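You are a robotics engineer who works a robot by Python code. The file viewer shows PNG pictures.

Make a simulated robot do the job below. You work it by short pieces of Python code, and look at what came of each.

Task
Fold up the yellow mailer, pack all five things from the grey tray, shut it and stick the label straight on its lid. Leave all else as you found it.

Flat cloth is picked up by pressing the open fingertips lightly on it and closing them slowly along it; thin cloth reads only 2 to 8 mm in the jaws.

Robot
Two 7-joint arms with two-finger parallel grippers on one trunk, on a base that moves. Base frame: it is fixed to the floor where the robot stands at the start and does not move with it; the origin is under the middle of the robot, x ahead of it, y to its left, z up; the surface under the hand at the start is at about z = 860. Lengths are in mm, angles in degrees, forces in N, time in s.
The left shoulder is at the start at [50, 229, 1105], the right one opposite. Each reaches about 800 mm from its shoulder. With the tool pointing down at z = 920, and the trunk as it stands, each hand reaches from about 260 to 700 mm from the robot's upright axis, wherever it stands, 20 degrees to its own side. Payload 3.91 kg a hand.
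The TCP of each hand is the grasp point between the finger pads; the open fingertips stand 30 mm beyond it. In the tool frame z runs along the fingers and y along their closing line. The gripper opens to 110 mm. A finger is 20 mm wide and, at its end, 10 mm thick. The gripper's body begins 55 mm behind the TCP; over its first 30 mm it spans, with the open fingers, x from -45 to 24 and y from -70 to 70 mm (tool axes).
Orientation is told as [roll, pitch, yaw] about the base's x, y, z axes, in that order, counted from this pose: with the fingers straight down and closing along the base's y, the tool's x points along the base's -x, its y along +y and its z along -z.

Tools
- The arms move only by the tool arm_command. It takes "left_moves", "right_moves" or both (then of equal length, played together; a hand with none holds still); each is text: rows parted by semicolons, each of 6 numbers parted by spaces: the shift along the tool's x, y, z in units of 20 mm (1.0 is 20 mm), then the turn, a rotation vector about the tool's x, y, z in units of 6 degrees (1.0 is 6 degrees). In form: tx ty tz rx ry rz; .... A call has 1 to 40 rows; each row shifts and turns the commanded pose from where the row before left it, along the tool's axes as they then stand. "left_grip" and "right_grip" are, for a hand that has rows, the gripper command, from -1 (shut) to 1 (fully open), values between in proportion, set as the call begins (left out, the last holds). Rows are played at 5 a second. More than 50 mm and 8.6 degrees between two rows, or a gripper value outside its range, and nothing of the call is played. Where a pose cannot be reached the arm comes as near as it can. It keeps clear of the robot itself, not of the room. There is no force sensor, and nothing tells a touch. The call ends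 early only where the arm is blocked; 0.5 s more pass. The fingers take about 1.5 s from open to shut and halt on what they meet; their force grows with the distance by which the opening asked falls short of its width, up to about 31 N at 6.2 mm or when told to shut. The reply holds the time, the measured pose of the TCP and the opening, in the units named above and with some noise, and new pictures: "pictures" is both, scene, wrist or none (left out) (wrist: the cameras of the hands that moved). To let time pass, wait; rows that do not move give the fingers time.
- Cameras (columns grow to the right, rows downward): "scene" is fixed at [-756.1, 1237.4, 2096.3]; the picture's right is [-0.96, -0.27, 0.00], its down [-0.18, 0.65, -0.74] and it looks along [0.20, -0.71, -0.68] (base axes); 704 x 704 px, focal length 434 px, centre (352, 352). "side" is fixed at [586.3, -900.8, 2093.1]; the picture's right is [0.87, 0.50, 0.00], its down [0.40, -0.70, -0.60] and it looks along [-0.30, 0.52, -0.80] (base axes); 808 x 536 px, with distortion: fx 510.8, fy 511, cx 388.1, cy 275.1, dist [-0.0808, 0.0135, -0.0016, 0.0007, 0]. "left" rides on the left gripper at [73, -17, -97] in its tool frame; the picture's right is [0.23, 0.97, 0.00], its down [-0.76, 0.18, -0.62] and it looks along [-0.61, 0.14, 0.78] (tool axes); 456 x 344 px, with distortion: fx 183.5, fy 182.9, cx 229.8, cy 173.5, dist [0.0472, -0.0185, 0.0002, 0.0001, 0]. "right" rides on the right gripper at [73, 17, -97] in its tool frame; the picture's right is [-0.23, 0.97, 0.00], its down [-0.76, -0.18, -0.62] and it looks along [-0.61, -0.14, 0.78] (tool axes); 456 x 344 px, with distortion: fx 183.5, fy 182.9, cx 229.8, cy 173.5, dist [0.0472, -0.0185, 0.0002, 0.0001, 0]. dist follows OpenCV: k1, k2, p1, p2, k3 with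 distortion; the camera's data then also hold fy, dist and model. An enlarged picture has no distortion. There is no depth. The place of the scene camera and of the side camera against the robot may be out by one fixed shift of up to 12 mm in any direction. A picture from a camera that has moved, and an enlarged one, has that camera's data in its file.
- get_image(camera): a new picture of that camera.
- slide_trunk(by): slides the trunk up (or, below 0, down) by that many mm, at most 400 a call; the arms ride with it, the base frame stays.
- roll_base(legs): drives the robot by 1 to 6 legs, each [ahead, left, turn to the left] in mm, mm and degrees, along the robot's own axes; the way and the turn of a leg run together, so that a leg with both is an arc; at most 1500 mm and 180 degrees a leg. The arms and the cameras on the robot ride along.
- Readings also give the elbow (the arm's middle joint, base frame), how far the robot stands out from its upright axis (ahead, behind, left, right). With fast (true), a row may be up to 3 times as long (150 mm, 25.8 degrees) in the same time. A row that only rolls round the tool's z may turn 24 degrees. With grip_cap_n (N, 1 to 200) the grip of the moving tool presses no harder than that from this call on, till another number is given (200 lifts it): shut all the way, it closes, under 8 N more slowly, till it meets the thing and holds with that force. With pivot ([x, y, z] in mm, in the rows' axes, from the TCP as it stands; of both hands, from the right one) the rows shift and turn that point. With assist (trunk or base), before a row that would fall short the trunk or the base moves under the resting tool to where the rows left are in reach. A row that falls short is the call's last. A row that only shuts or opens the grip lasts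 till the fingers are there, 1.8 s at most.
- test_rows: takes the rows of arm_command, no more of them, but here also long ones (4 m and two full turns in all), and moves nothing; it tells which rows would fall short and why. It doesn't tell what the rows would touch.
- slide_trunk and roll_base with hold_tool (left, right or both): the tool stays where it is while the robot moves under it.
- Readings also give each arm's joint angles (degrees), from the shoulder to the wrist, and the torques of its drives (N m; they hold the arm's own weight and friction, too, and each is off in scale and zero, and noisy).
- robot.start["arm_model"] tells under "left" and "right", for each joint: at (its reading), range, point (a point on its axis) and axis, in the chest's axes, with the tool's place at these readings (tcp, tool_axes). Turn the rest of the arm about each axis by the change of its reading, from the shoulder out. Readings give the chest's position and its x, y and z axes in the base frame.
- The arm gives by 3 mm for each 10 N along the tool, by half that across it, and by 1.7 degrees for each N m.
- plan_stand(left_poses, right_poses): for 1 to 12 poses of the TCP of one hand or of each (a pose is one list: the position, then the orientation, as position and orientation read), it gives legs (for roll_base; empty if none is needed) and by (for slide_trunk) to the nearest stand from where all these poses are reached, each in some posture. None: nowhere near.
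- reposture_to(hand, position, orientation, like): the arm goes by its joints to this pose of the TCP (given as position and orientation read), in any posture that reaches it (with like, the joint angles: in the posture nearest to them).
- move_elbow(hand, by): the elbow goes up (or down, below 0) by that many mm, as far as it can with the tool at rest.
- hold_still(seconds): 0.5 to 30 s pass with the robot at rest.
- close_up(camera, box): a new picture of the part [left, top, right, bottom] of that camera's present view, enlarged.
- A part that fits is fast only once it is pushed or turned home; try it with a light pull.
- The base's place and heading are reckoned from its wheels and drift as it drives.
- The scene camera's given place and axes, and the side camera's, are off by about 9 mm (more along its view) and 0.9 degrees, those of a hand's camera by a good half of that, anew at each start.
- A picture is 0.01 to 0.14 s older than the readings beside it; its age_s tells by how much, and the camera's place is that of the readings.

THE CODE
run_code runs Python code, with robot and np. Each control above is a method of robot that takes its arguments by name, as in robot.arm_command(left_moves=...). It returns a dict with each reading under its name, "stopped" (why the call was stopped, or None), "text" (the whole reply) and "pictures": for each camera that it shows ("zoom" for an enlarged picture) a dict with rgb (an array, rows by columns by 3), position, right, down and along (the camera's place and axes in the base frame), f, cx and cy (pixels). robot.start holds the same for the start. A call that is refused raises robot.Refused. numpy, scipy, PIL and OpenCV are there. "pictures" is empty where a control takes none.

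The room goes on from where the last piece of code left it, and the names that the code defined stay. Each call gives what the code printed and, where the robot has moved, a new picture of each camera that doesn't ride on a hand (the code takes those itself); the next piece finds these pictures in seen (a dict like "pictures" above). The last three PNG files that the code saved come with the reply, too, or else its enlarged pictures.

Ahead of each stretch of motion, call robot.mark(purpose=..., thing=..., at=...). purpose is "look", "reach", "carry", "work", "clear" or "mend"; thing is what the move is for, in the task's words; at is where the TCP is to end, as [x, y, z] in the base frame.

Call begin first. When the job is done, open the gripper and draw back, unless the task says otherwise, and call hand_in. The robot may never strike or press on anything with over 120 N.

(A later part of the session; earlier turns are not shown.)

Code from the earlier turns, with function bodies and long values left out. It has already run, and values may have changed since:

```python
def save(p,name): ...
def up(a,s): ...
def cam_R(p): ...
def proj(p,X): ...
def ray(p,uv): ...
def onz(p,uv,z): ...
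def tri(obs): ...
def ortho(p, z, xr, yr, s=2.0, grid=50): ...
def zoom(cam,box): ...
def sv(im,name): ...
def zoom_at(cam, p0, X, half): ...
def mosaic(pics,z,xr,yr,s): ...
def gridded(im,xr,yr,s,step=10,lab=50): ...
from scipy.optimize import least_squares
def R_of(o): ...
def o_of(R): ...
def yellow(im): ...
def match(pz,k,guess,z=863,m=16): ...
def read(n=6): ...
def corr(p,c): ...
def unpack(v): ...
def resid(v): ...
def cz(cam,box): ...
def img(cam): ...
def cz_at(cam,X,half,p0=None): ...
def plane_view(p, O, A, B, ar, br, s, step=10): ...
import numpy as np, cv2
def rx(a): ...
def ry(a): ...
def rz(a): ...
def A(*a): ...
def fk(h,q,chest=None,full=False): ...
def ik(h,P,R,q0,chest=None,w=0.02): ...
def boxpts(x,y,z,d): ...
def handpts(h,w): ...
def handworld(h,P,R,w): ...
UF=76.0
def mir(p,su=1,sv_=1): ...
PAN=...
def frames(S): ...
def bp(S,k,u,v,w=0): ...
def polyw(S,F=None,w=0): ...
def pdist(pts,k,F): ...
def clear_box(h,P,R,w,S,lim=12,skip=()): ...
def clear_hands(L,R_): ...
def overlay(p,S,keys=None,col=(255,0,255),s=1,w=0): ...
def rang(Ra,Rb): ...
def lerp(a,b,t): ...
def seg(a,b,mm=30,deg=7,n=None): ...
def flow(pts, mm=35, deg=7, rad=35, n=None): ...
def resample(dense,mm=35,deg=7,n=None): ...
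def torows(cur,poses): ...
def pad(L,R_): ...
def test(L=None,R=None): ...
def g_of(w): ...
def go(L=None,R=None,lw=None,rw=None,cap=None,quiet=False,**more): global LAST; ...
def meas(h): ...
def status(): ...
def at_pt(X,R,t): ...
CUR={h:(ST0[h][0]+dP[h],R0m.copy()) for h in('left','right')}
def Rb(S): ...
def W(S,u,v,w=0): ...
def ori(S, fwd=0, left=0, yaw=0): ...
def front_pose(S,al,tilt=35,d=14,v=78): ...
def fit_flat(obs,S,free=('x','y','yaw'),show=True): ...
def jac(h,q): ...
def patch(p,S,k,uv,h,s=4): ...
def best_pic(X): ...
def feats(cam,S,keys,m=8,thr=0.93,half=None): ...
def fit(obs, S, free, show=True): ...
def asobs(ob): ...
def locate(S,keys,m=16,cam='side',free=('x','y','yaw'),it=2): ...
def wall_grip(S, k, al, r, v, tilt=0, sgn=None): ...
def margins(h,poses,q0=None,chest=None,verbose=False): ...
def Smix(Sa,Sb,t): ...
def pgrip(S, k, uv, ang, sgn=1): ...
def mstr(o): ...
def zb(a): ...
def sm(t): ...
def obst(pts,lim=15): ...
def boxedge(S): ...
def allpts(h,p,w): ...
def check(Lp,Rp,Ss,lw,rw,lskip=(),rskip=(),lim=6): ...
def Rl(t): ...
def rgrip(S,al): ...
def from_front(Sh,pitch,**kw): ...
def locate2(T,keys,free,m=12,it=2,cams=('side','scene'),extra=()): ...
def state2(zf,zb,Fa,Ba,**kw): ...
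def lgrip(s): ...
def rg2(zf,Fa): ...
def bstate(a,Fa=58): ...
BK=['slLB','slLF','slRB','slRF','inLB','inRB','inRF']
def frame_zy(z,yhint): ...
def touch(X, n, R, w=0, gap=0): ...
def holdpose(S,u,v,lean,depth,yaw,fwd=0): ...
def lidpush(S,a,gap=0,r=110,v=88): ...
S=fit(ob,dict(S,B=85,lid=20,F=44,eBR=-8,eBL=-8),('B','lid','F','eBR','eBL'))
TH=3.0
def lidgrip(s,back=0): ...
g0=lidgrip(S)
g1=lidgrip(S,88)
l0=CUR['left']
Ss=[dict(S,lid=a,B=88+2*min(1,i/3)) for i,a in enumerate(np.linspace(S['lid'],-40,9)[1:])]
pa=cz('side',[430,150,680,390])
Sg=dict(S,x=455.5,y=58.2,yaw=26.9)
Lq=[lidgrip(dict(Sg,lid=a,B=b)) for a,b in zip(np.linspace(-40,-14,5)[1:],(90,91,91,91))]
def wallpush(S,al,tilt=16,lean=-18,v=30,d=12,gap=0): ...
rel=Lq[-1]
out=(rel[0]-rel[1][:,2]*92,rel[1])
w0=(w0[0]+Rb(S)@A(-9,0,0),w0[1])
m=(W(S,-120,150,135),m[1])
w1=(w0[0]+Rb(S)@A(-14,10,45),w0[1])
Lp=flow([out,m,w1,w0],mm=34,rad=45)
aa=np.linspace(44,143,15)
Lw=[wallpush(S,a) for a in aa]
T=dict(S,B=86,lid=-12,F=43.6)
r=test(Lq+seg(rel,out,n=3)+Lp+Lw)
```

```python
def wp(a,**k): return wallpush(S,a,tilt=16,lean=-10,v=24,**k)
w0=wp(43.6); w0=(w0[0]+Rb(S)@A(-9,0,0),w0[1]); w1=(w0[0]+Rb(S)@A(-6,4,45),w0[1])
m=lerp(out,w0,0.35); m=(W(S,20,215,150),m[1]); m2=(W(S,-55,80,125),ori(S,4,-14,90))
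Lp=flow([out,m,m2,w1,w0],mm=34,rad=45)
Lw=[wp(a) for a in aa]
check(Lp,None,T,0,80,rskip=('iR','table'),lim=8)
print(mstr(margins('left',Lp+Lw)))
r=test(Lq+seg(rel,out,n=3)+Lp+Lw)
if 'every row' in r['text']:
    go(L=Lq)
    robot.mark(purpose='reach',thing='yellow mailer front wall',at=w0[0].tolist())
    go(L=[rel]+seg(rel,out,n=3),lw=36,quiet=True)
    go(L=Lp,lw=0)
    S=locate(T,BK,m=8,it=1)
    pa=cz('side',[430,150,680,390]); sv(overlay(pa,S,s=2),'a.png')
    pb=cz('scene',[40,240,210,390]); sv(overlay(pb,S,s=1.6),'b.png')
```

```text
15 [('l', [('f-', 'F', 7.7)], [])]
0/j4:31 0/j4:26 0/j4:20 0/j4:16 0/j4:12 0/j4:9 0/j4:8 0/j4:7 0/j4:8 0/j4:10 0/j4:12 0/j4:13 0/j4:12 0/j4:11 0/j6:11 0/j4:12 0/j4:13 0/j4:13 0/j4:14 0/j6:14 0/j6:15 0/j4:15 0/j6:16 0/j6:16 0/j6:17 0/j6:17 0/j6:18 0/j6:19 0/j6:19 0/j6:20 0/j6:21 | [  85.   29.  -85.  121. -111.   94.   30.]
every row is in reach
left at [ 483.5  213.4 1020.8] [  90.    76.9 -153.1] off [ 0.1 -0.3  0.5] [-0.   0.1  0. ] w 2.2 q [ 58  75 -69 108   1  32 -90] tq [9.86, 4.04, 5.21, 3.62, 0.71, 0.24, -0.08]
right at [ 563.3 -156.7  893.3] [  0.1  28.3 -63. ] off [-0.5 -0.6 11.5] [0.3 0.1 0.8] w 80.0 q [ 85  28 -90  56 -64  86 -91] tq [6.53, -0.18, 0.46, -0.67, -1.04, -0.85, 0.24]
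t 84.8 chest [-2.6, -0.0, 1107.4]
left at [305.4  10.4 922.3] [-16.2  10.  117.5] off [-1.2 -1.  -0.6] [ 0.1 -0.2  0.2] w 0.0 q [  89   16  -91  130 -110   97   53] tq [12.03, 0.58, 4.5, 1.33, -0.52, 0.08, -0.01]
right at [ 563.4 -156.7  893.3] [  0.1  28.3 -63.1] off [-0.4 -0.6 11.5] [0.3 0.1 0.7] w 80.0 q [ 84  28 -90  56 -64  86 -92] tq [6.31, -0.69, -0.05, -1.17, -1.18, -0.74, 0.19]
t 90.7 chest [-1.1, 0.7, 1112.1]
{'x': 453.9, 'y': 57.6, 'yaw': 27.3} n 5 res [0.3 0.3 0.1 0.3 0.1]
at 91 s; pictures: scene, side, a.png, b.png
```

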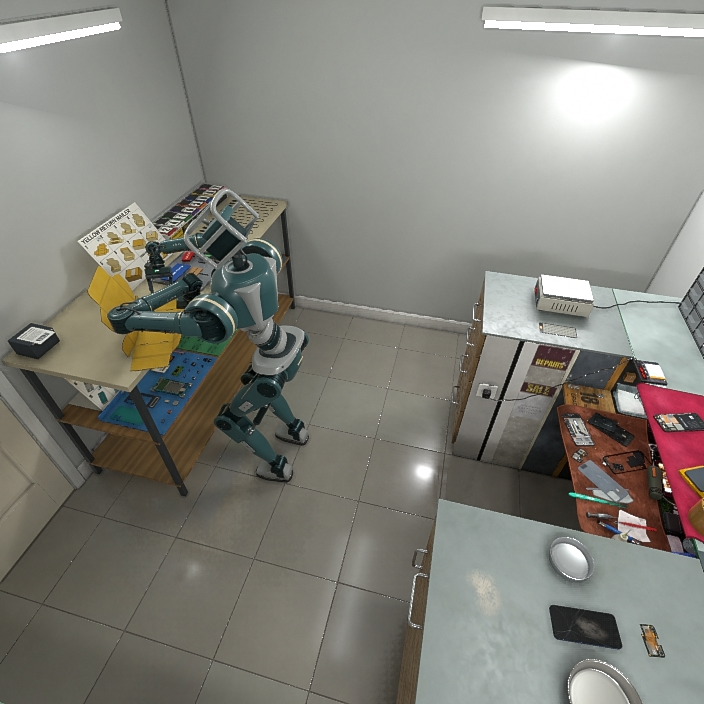

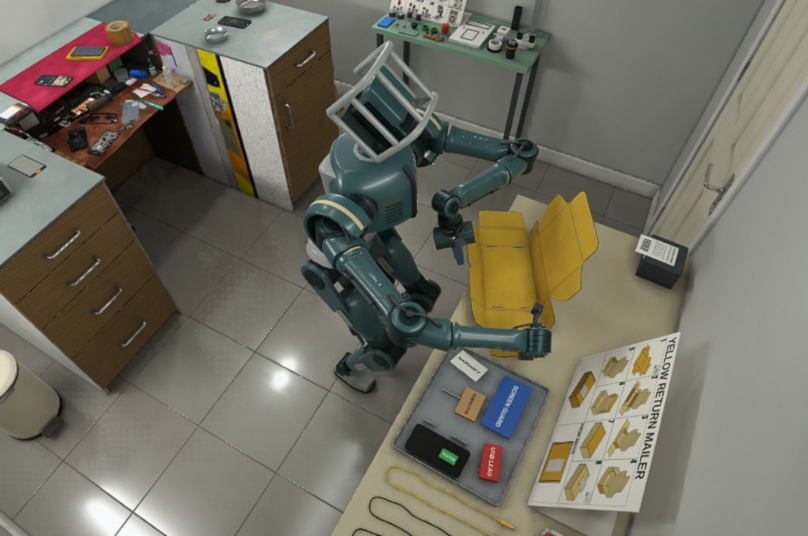

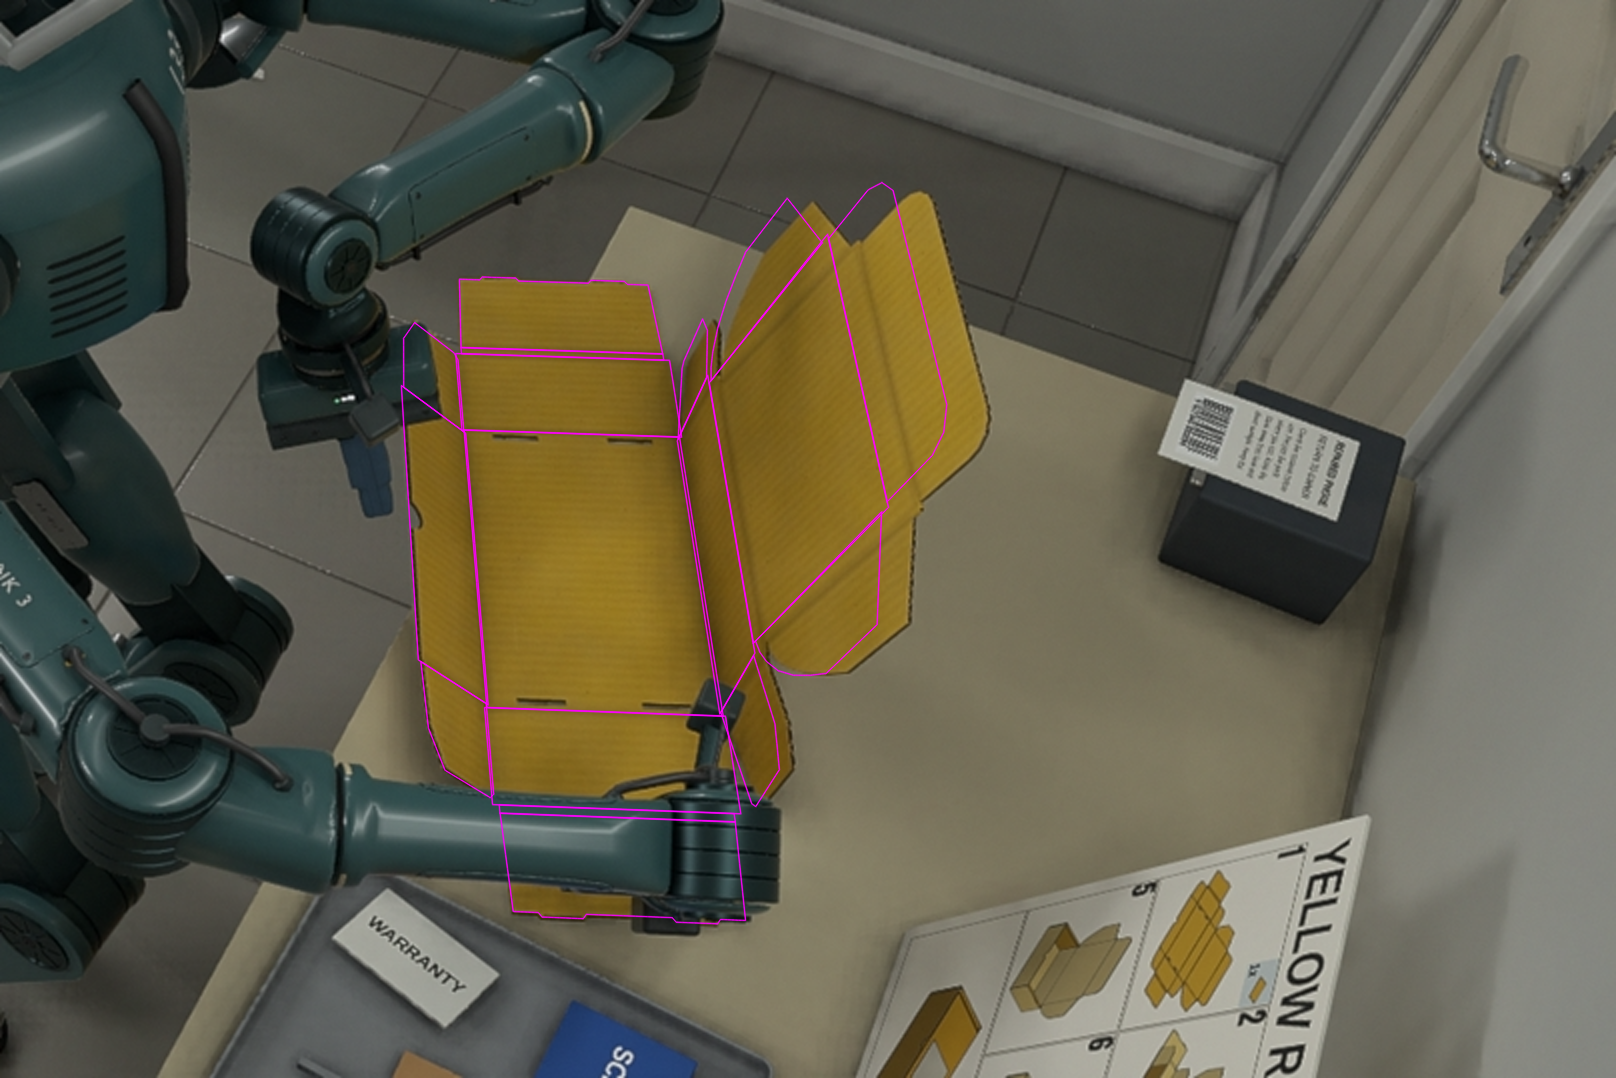

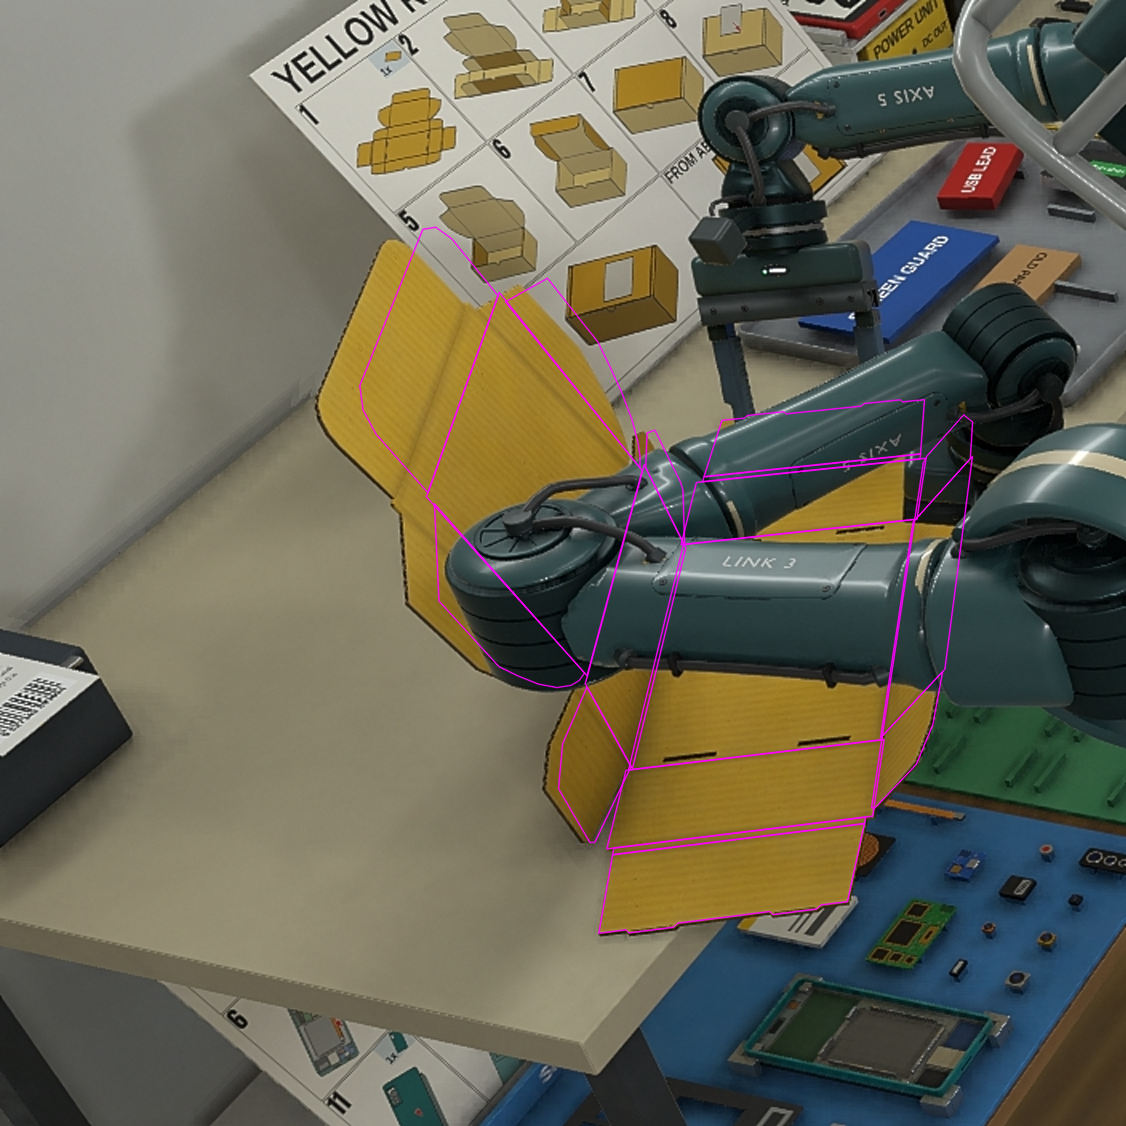

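```python
ob=[(pa,'dR',(265,-170,-1.5),A(910,622)/2),(pa,'dL',(265,170,0),A(813,202)/2),(pa,'eBR',(127,-186.2,-1.5),A(793,768)/2),(pb,'dL',(265,170,-1.5),A(406,603)/1.6),(pb,'eBL',(127,186.2,-1.5),A(546,788)/1.6),(pb,'eBL',(82,186.2,-1.5),A(586,843)/1.6),(pa,'B',(147,114.2,0),A(720,376)/2)]
S=fit(ob,S,('B','lid','eBR','eBL'))
def wp(a,**k): return wallpush(S,a,tilt=16,lean=-10,v=24,**k)
Lw=[wp(a) for a in np.linspace(44,142,15)]
robot.mark(purpose='work',thing='yellow mailer front wall',at=Lw[-1][0].tolist())
go(L=Lw)
T=locate(dict(S,F=142,eFL=-14,eFR=-14),BK,m=10,it=1)
pa=cz('side',[440,170,620,380]); sv(overlay(pa,T,s=2),'a.png')
sv(np.hstack([overlay(img('left'),T,s=2),overlay(img('right'),T,s=2)]),'b.png')
```

```text
{'B': 79.3, 'lid': -10.1, 'eBR': -10.6, 'eBL': -9.9} n 7 res [5.2 1.1 2.3 5.5 3.3 1.1 0.4]
left at [399.5  56.  927.7] [-16.1   9.9 117.6] off [-2.1 -0.1  2.3] [ 0.1 -0.   0.3] w 0.0 q [  89   28  -89  121 -110   90   31] tq [12.52, -0.42, 3.84, -0.53, -1.65, -0.51, 0.03]
right at [ 563.4 -157.   893. ] [  0.1  28.5 -64. ] off [-0.4 -0.9 11.2] [ 0.5  0.1 -0.2] w 80.0 q [ 84  28 -90  56 -64  85 -91] tq [6.19, -0.53, -0.19, -0.24, -1.16, -0.11, -0.17]
t 94.2 chest [-1.6, 0.9, 1112.1]
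{'x': 458.0, 'y': 59.2, 'yaw': 26.5} n 3 res [0.1 0.2 0.3]
at 94 s; pictures: scene, side, a.png, b.png
```

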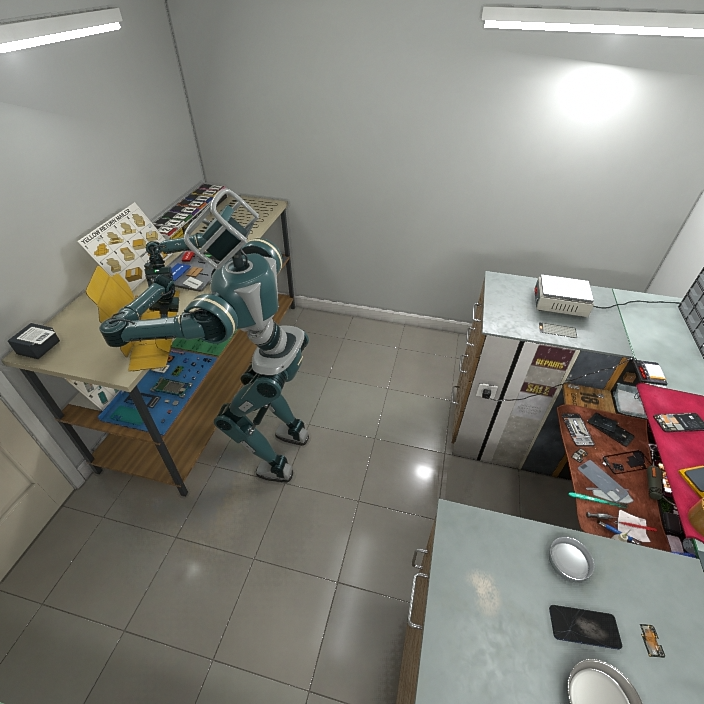

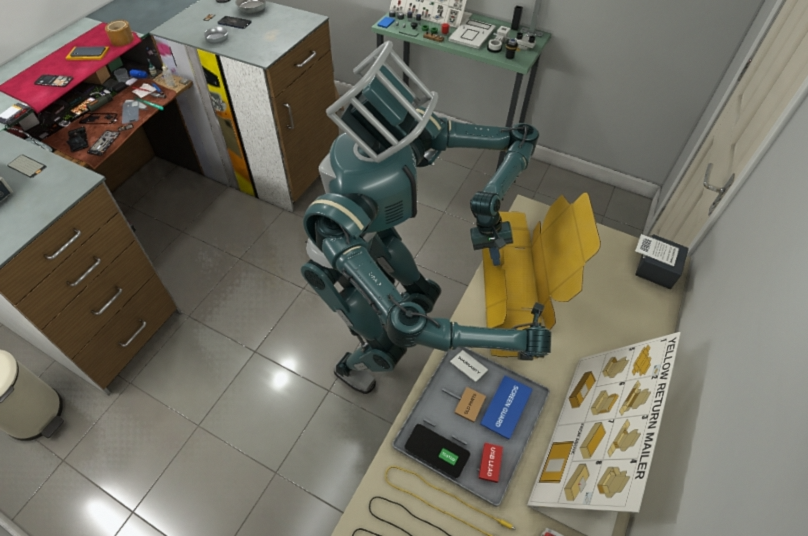

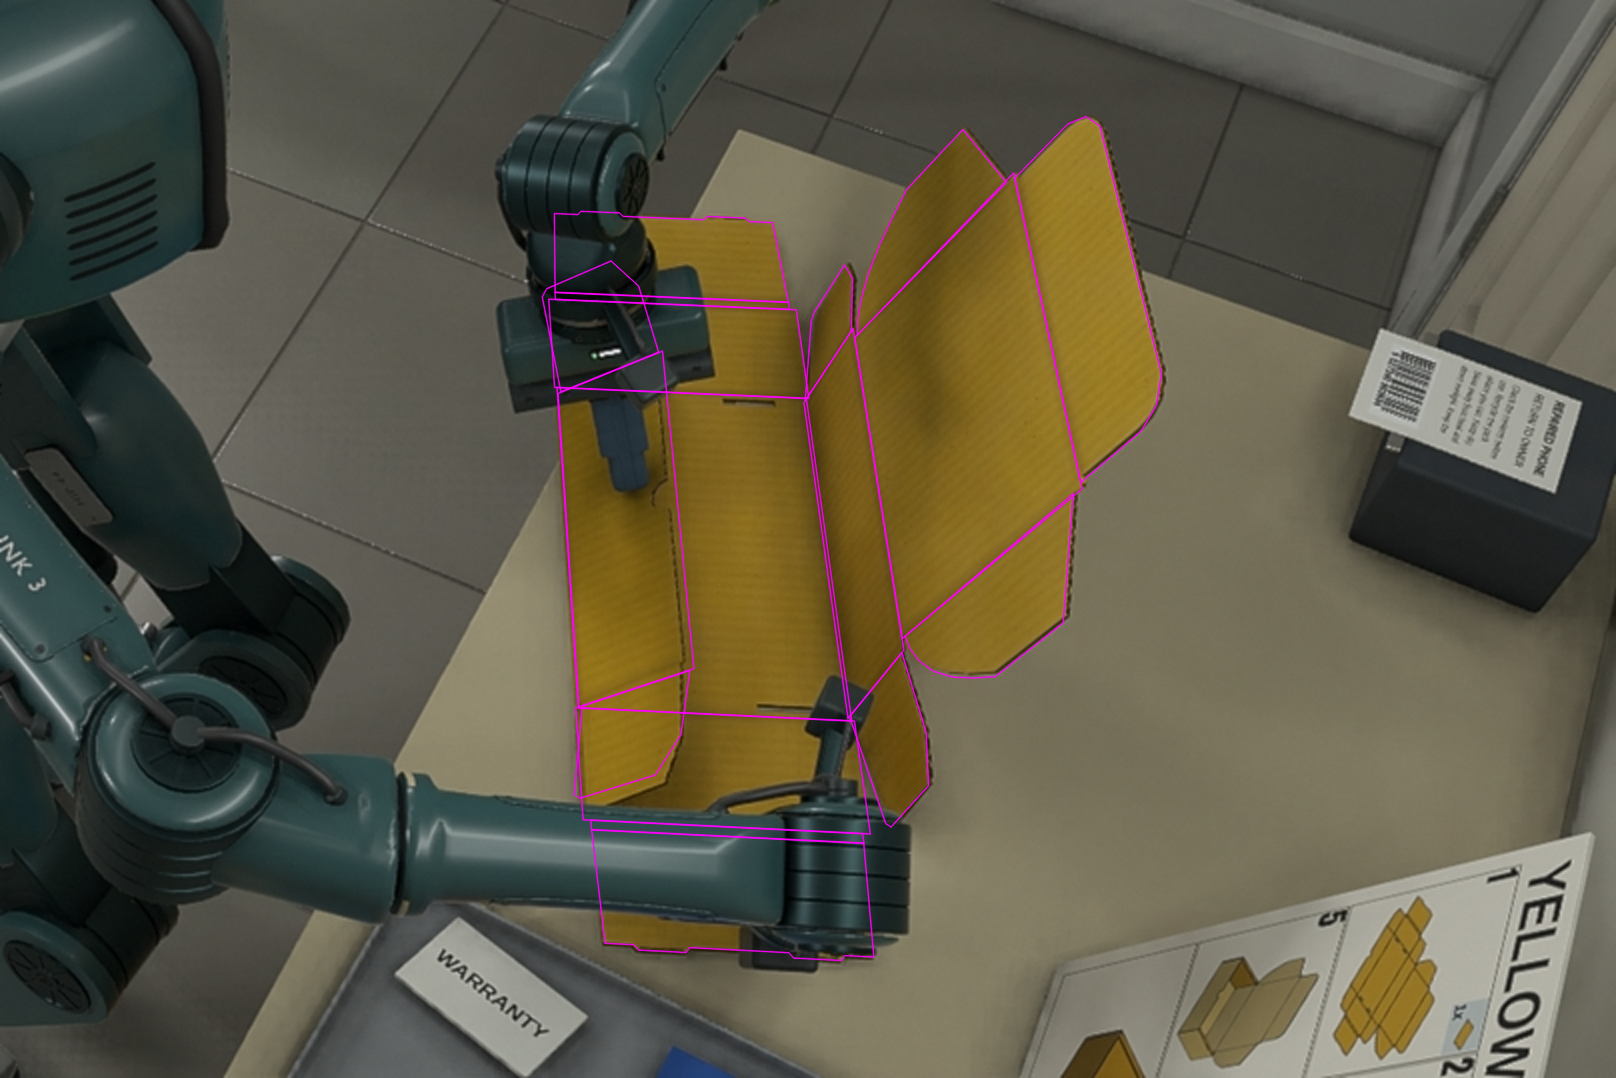

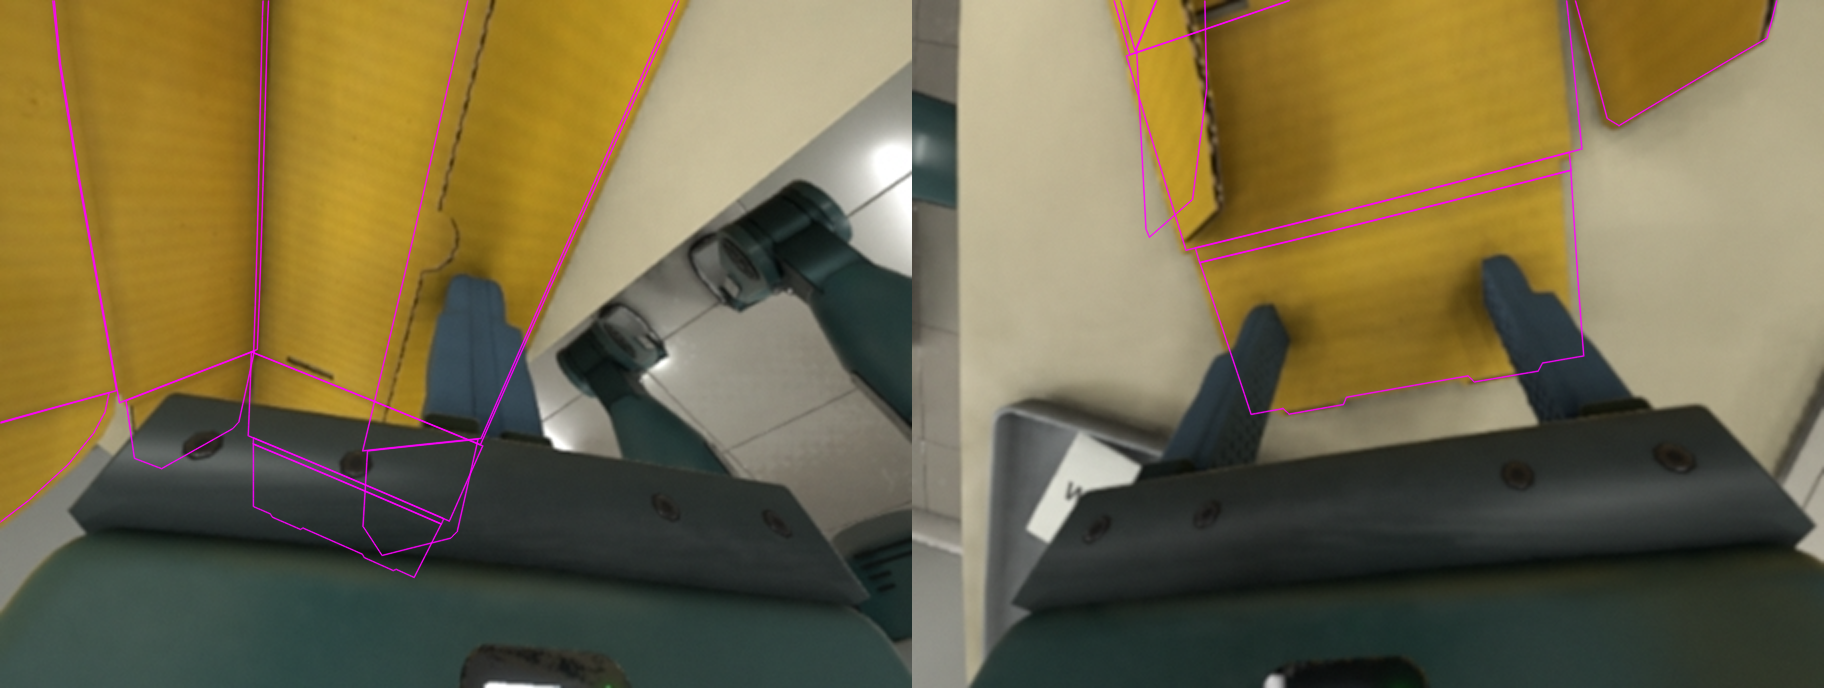

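```python
S.update(x=T['x'],y=T['y'],yaw=T['yaw'])
go(L=[wp(142),wp(146.5)])
for i in range(2):
    LAST=robot.hold_still(seconds=12); status()
pl=img('left'); pr=img('right'); T=dict(S,F=142,eFL=-12,eFR=-12)
sv(np.hstack([overlay(pl,T,s=2),overlay(pr,T,s=2)]),'b.png')
```

```text
left at [405.5  60.3 926.8] [-16.2  10.2 116.8] off [-3.2  0.6  4.8] [-0.1 -0.3  0.3] w 0.0 q [  88   29  -90  120 -110   89   29] tq [12.78, 1.31, 3.46, -1.4, -1.89, -0.32, -0.03]
right at [ 563.9 -157.   893. ] [  0.2  28.3 -64.5] off [ 0.1 -0.9 11.2] [ 0.3 -0.  -0.7] w 80.0 q [ 84  28 -90  56 -64  85 -90] tq [6.09, -0.76, -0.28, 0.0, -1.04, 0.39, -0.36]
t 94.9 chest [-1.5, 0.8, 1111.3]
left at [406.5  59.5 924.5] [-16.3  10.3 116.7] off [-2.2 -0.2  2.5] [-0.1 -0.4  0.3] w 0.0 q [  88   30  -90  120 -110   89   29] tq [13.14, 1.02, 4.11, -0.3, -1.36, -0.04, 0.01]
right at [ 563.9 -157.1  893. ] [  0.1  28.3 -64.4] off [ 0.1 -1.  11.2] [ 0.3  0.1 -0.6] w 80.0 q [ 84  28 -90  56 -64  85 -90] tq [6.16, -0.33, -0.07, 0.29, -1.12, 0.16, -0.33]
t 107.2 chest [-1.2, 0.7, 1111.3]
left at [406.7  59.4 924.5] [-16.3  10.4 116.7] off [-2.  -0.3  2.5] [-0.2 -0.4  0.3] w 0.0 q [  88   30  -90  120 -110   89   29] tq [12.91, 0.81, 3.86, -0.28, -1.26, 0.03, -0.01]
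right at [ 563.9 -157.1  893. ] [  0.1  28.3 -64.2] off [ 0.1 -1.  11.2] [ 0.3  0.1 -0.4] w 80.0 q [ 84  28 -90  56 -64  85 -90] tq [5.94, -0.41, -0.13, 0.22, -1.15, 0.16, -0.31]
t 119.2 chest [-1.2, 0.7, 1111.3]
at 119 s; pictures: scene, side, b.png
```

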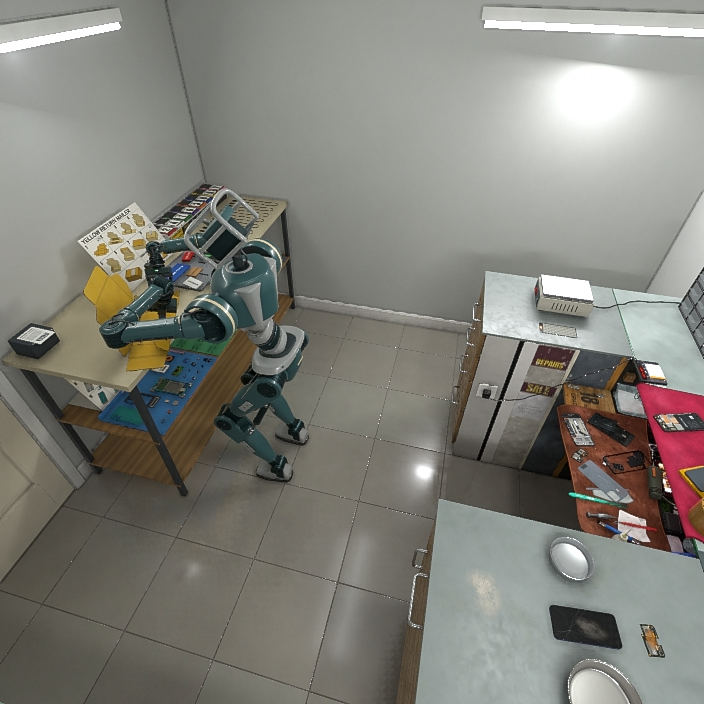

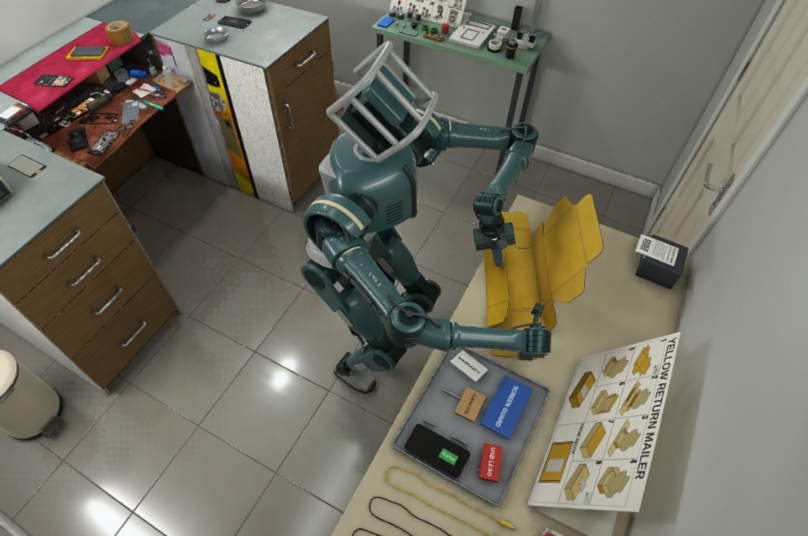

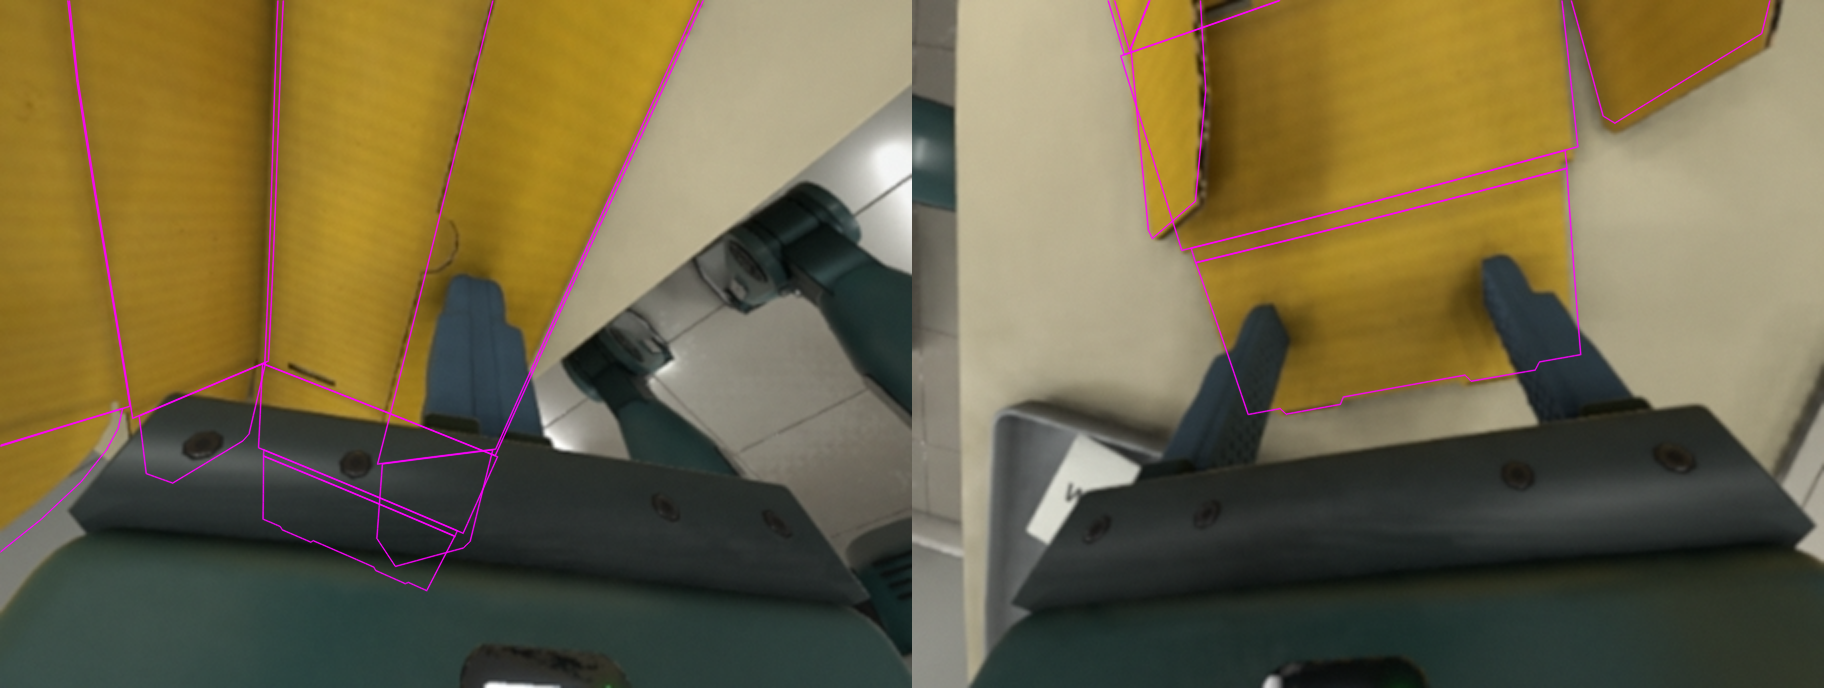

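```python
def ybin(im):
    f=im.astype(np.float32); return np.clip(((f[...,0]-f[...,2])/(f[...,0]+f[...,2]+10)-0.2)/0.25,0,1)
def edge_fit(S,pics,edges,free,rng=7,it=3,show=True):
    # fit angles to the yellow outline along the listed (panel, vertex i, vertex j) edges
    for n in range(it):
        F=frames(S); ob=[]
        for p in pics:
            Y=cv2.GaussianBlur(ybin(p['rgb']),(0,0),0.7); H,Wd=Y.shape
            for k,i,j in edges:
                pl=np.array(PAN[k][3],float); R,t=F[k]; w=0 if (np.asarray(p['position'])-t)@R[:,2]>0 else -TH
                for s in np.linspace(0.15,0.85,6):
                    l=A(*(pl[i]+(pl[j]-pl[i])*s),w); X=R@l+t; uv=proj(p,X); d=proj(p,R@A(*(pl[i]+(pl[j]-pl[i])*(s+0.02)),w)+t)-uv
                    nn=A(-d[1],d[0])/(np.linalg.norm(d)+1e-9); cin=proj(p,R@A(*pl.mean(0),w)+t)-uv
                    if nn@cin<0: nn=-nn
                    px=p['f']/np.linalg.norm(X-p['position']); ss=np.arange(-rng*px,rng*px,0.5); q=uv+ss[:,None]*nn
                    if q.min()<1 or q[:,0].max()>Wd-2 or q[:,1].max()>H-2: continue
                    v=cv2.remap(Y,(q[:,0]-0.5).astype(np.float32)[None],(q[:,1]-0.5).astype(np.float32)[None],cv2.INTER_LINEAR)[0]
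                    if v[:4].mean()>0.3 or v[-4:].mean()<0.7: continue
                    g=np.where(v<0.5)[0].max(); ob.append((p,k,l,q[g]+0.25*nn,nn,px))
        def f(v):
            T=dict(S); T.update(zip(free,v)); F=frames(T)
            return np.array([(proj(p,F[k][0]@l+F[k][1])-q)@nn/px for p,k,l,q,nn,px in ob]+list(0.02*(v-v0)))
        v0=np.array([S.get(k,0) for k in free],float); s=least_squares(f,v0,loss='soft_l1',f_scale=0.7); S=dict(S); S.update(zip(free,map(float,s.x)))
    if show: print({k:round(S[k],1) for k in free},'n',len(ob),'rms',np.sqrt(np.mean(s.fun**2)).round(2))
    return S
LIDE=[('tuck',4,5),('tuck',1,2),('tuck',7,0),('dR',6,7),('dR',7,8),('dL',6,7),('dL',7,8),('eBR',2,3),('eBR',3,4),('eBL',2,3),('eBL',3,4)]
def lidfit(S): return edge_fit(S,[cz('side',[500,170,640,350]),cz('scene',[70,255,160,360])],LIDE,('B','lid','eBR','eBL'),rng=12)
S=locate(S,BK,m=8,it=1); S=lidfit(dict(S,B=77.5))
LAST=robot.hold_still(seconds=28); status()
S=locate(S,BK,m=8,it=1); S=lidfit(S); sv(np.zeros((8,8,3)),'a.png')
```

```text
not found ['slLB']
{'B': 75.4, 'lid': -7.9, 'eBR': -11.5, 'eBL': -16.1} n 113 rms 2.41
left at [406.9  59.2 924.5] [-16.2  10.4 116.6] off [-1.8 -0.5  2.5] [-0.3 -0.4  0.1] w 0.0 q [  88   30  -90  120 -111   89   29] tq [13.07, 1.28, 3.59, -0.15, -1.08, 0.14, 0.0]
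right at [ 563.9 -157.   893. ] [  0.1  28.3 -64.2] off [ 0.1 -0.9 11.2] [ 0.3  0.1 -0.4] w 80.0 q [ 84  28 -90  56 -64  85 -90] tq [6.13, -0.27, -0.23, 0.04, -1.14, 0.17, -0.3]
t 147.2 chest [-1.2, 0.7, 1111.3]
not found ['slLB']
{'B': 75.7, 'lid': -8.5, 'eBR': -11.7, 'eBL': -16.4} n 112 rms 2.51
at 147 s; pictures: scene, side, a.png
```

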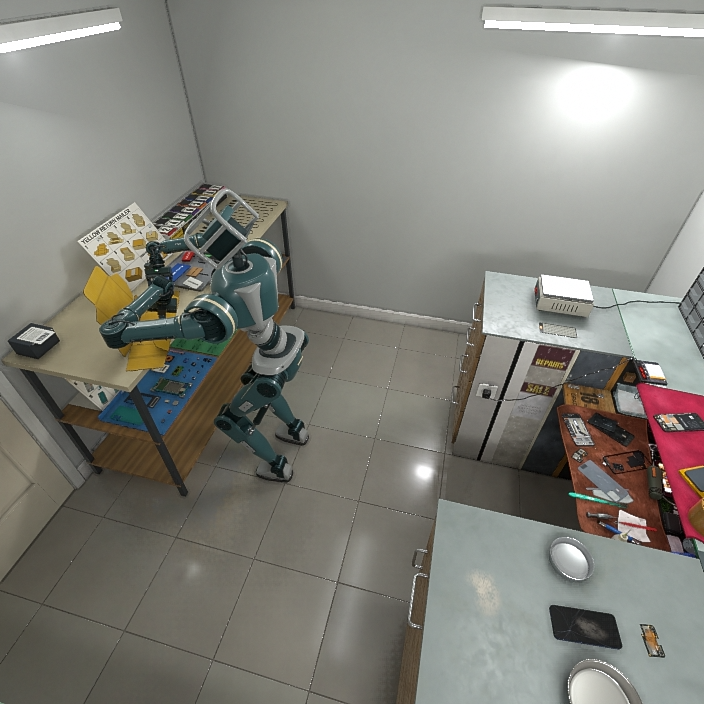

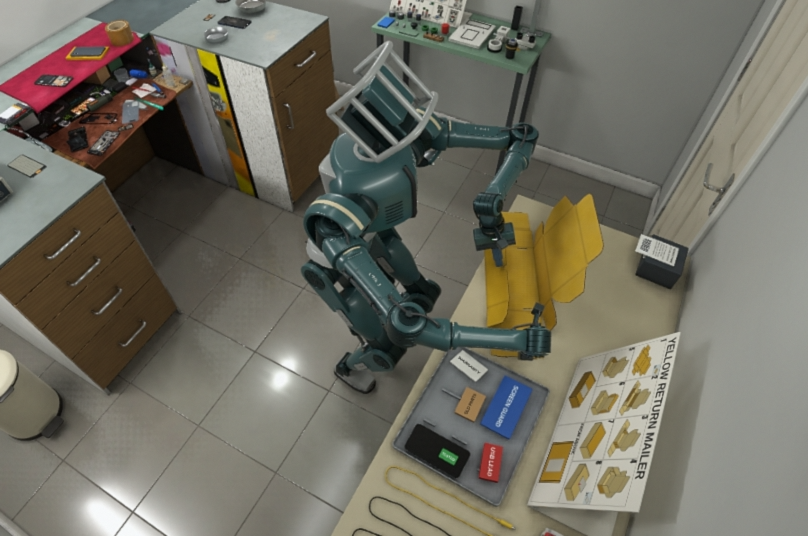

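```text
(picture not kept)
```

```python
Lr=[wp(a) for a in np.linspace(146,76,9)[1:]]
robot.mark(purpose='clear',thing='yellow mailer front wall',at=Lr[-1][0].tolist())
go(L=Lr)
S=locate(dict(S,F=90,eFL=-8,eFR=-8),BK,m=8,it=1)
pa=cz('side',[440,170,620,380]); sv(overlay(pa,S,s=2),'a.png')
pl=img('left'); pr=img('right')
sv(np.hstack([overlay(pl,S,s=2),overlay(pr,S,s=2)]),'b.png')
```

```text
left at [346.1  37.4 942.1] [-16.3  10.4 116.6] off [-0.9 -0.5 -0.4] [-0.2 -0.4  0.2] w 0.0 q [  90   24  -88  129 -108   95   41] tq [13.1, -0.25, 4.34, 0.99, -0.36, 0.1, 0.02]
right at [ 564.7 -157.1  893.6] [  0.1  28.3 -64.2] off [ 0.9 -1.  11.8] [ 0.3  0.1 -0.4] w 80.0 q [ 84  29 -90  56 -64  85 -90] tq [6.04, -0.39, -0.26, 0.05, -1.28, -0.11, -0.28]
t 149.2 chest [-1.1, 0.7, 1111.5]
{'x': 461.8, 'y': 60.8, 'yaw': 25.4} n 3 res [0.  0.1 0.1]
at 149 s; pictures: scene, side, a.png, b.png
```

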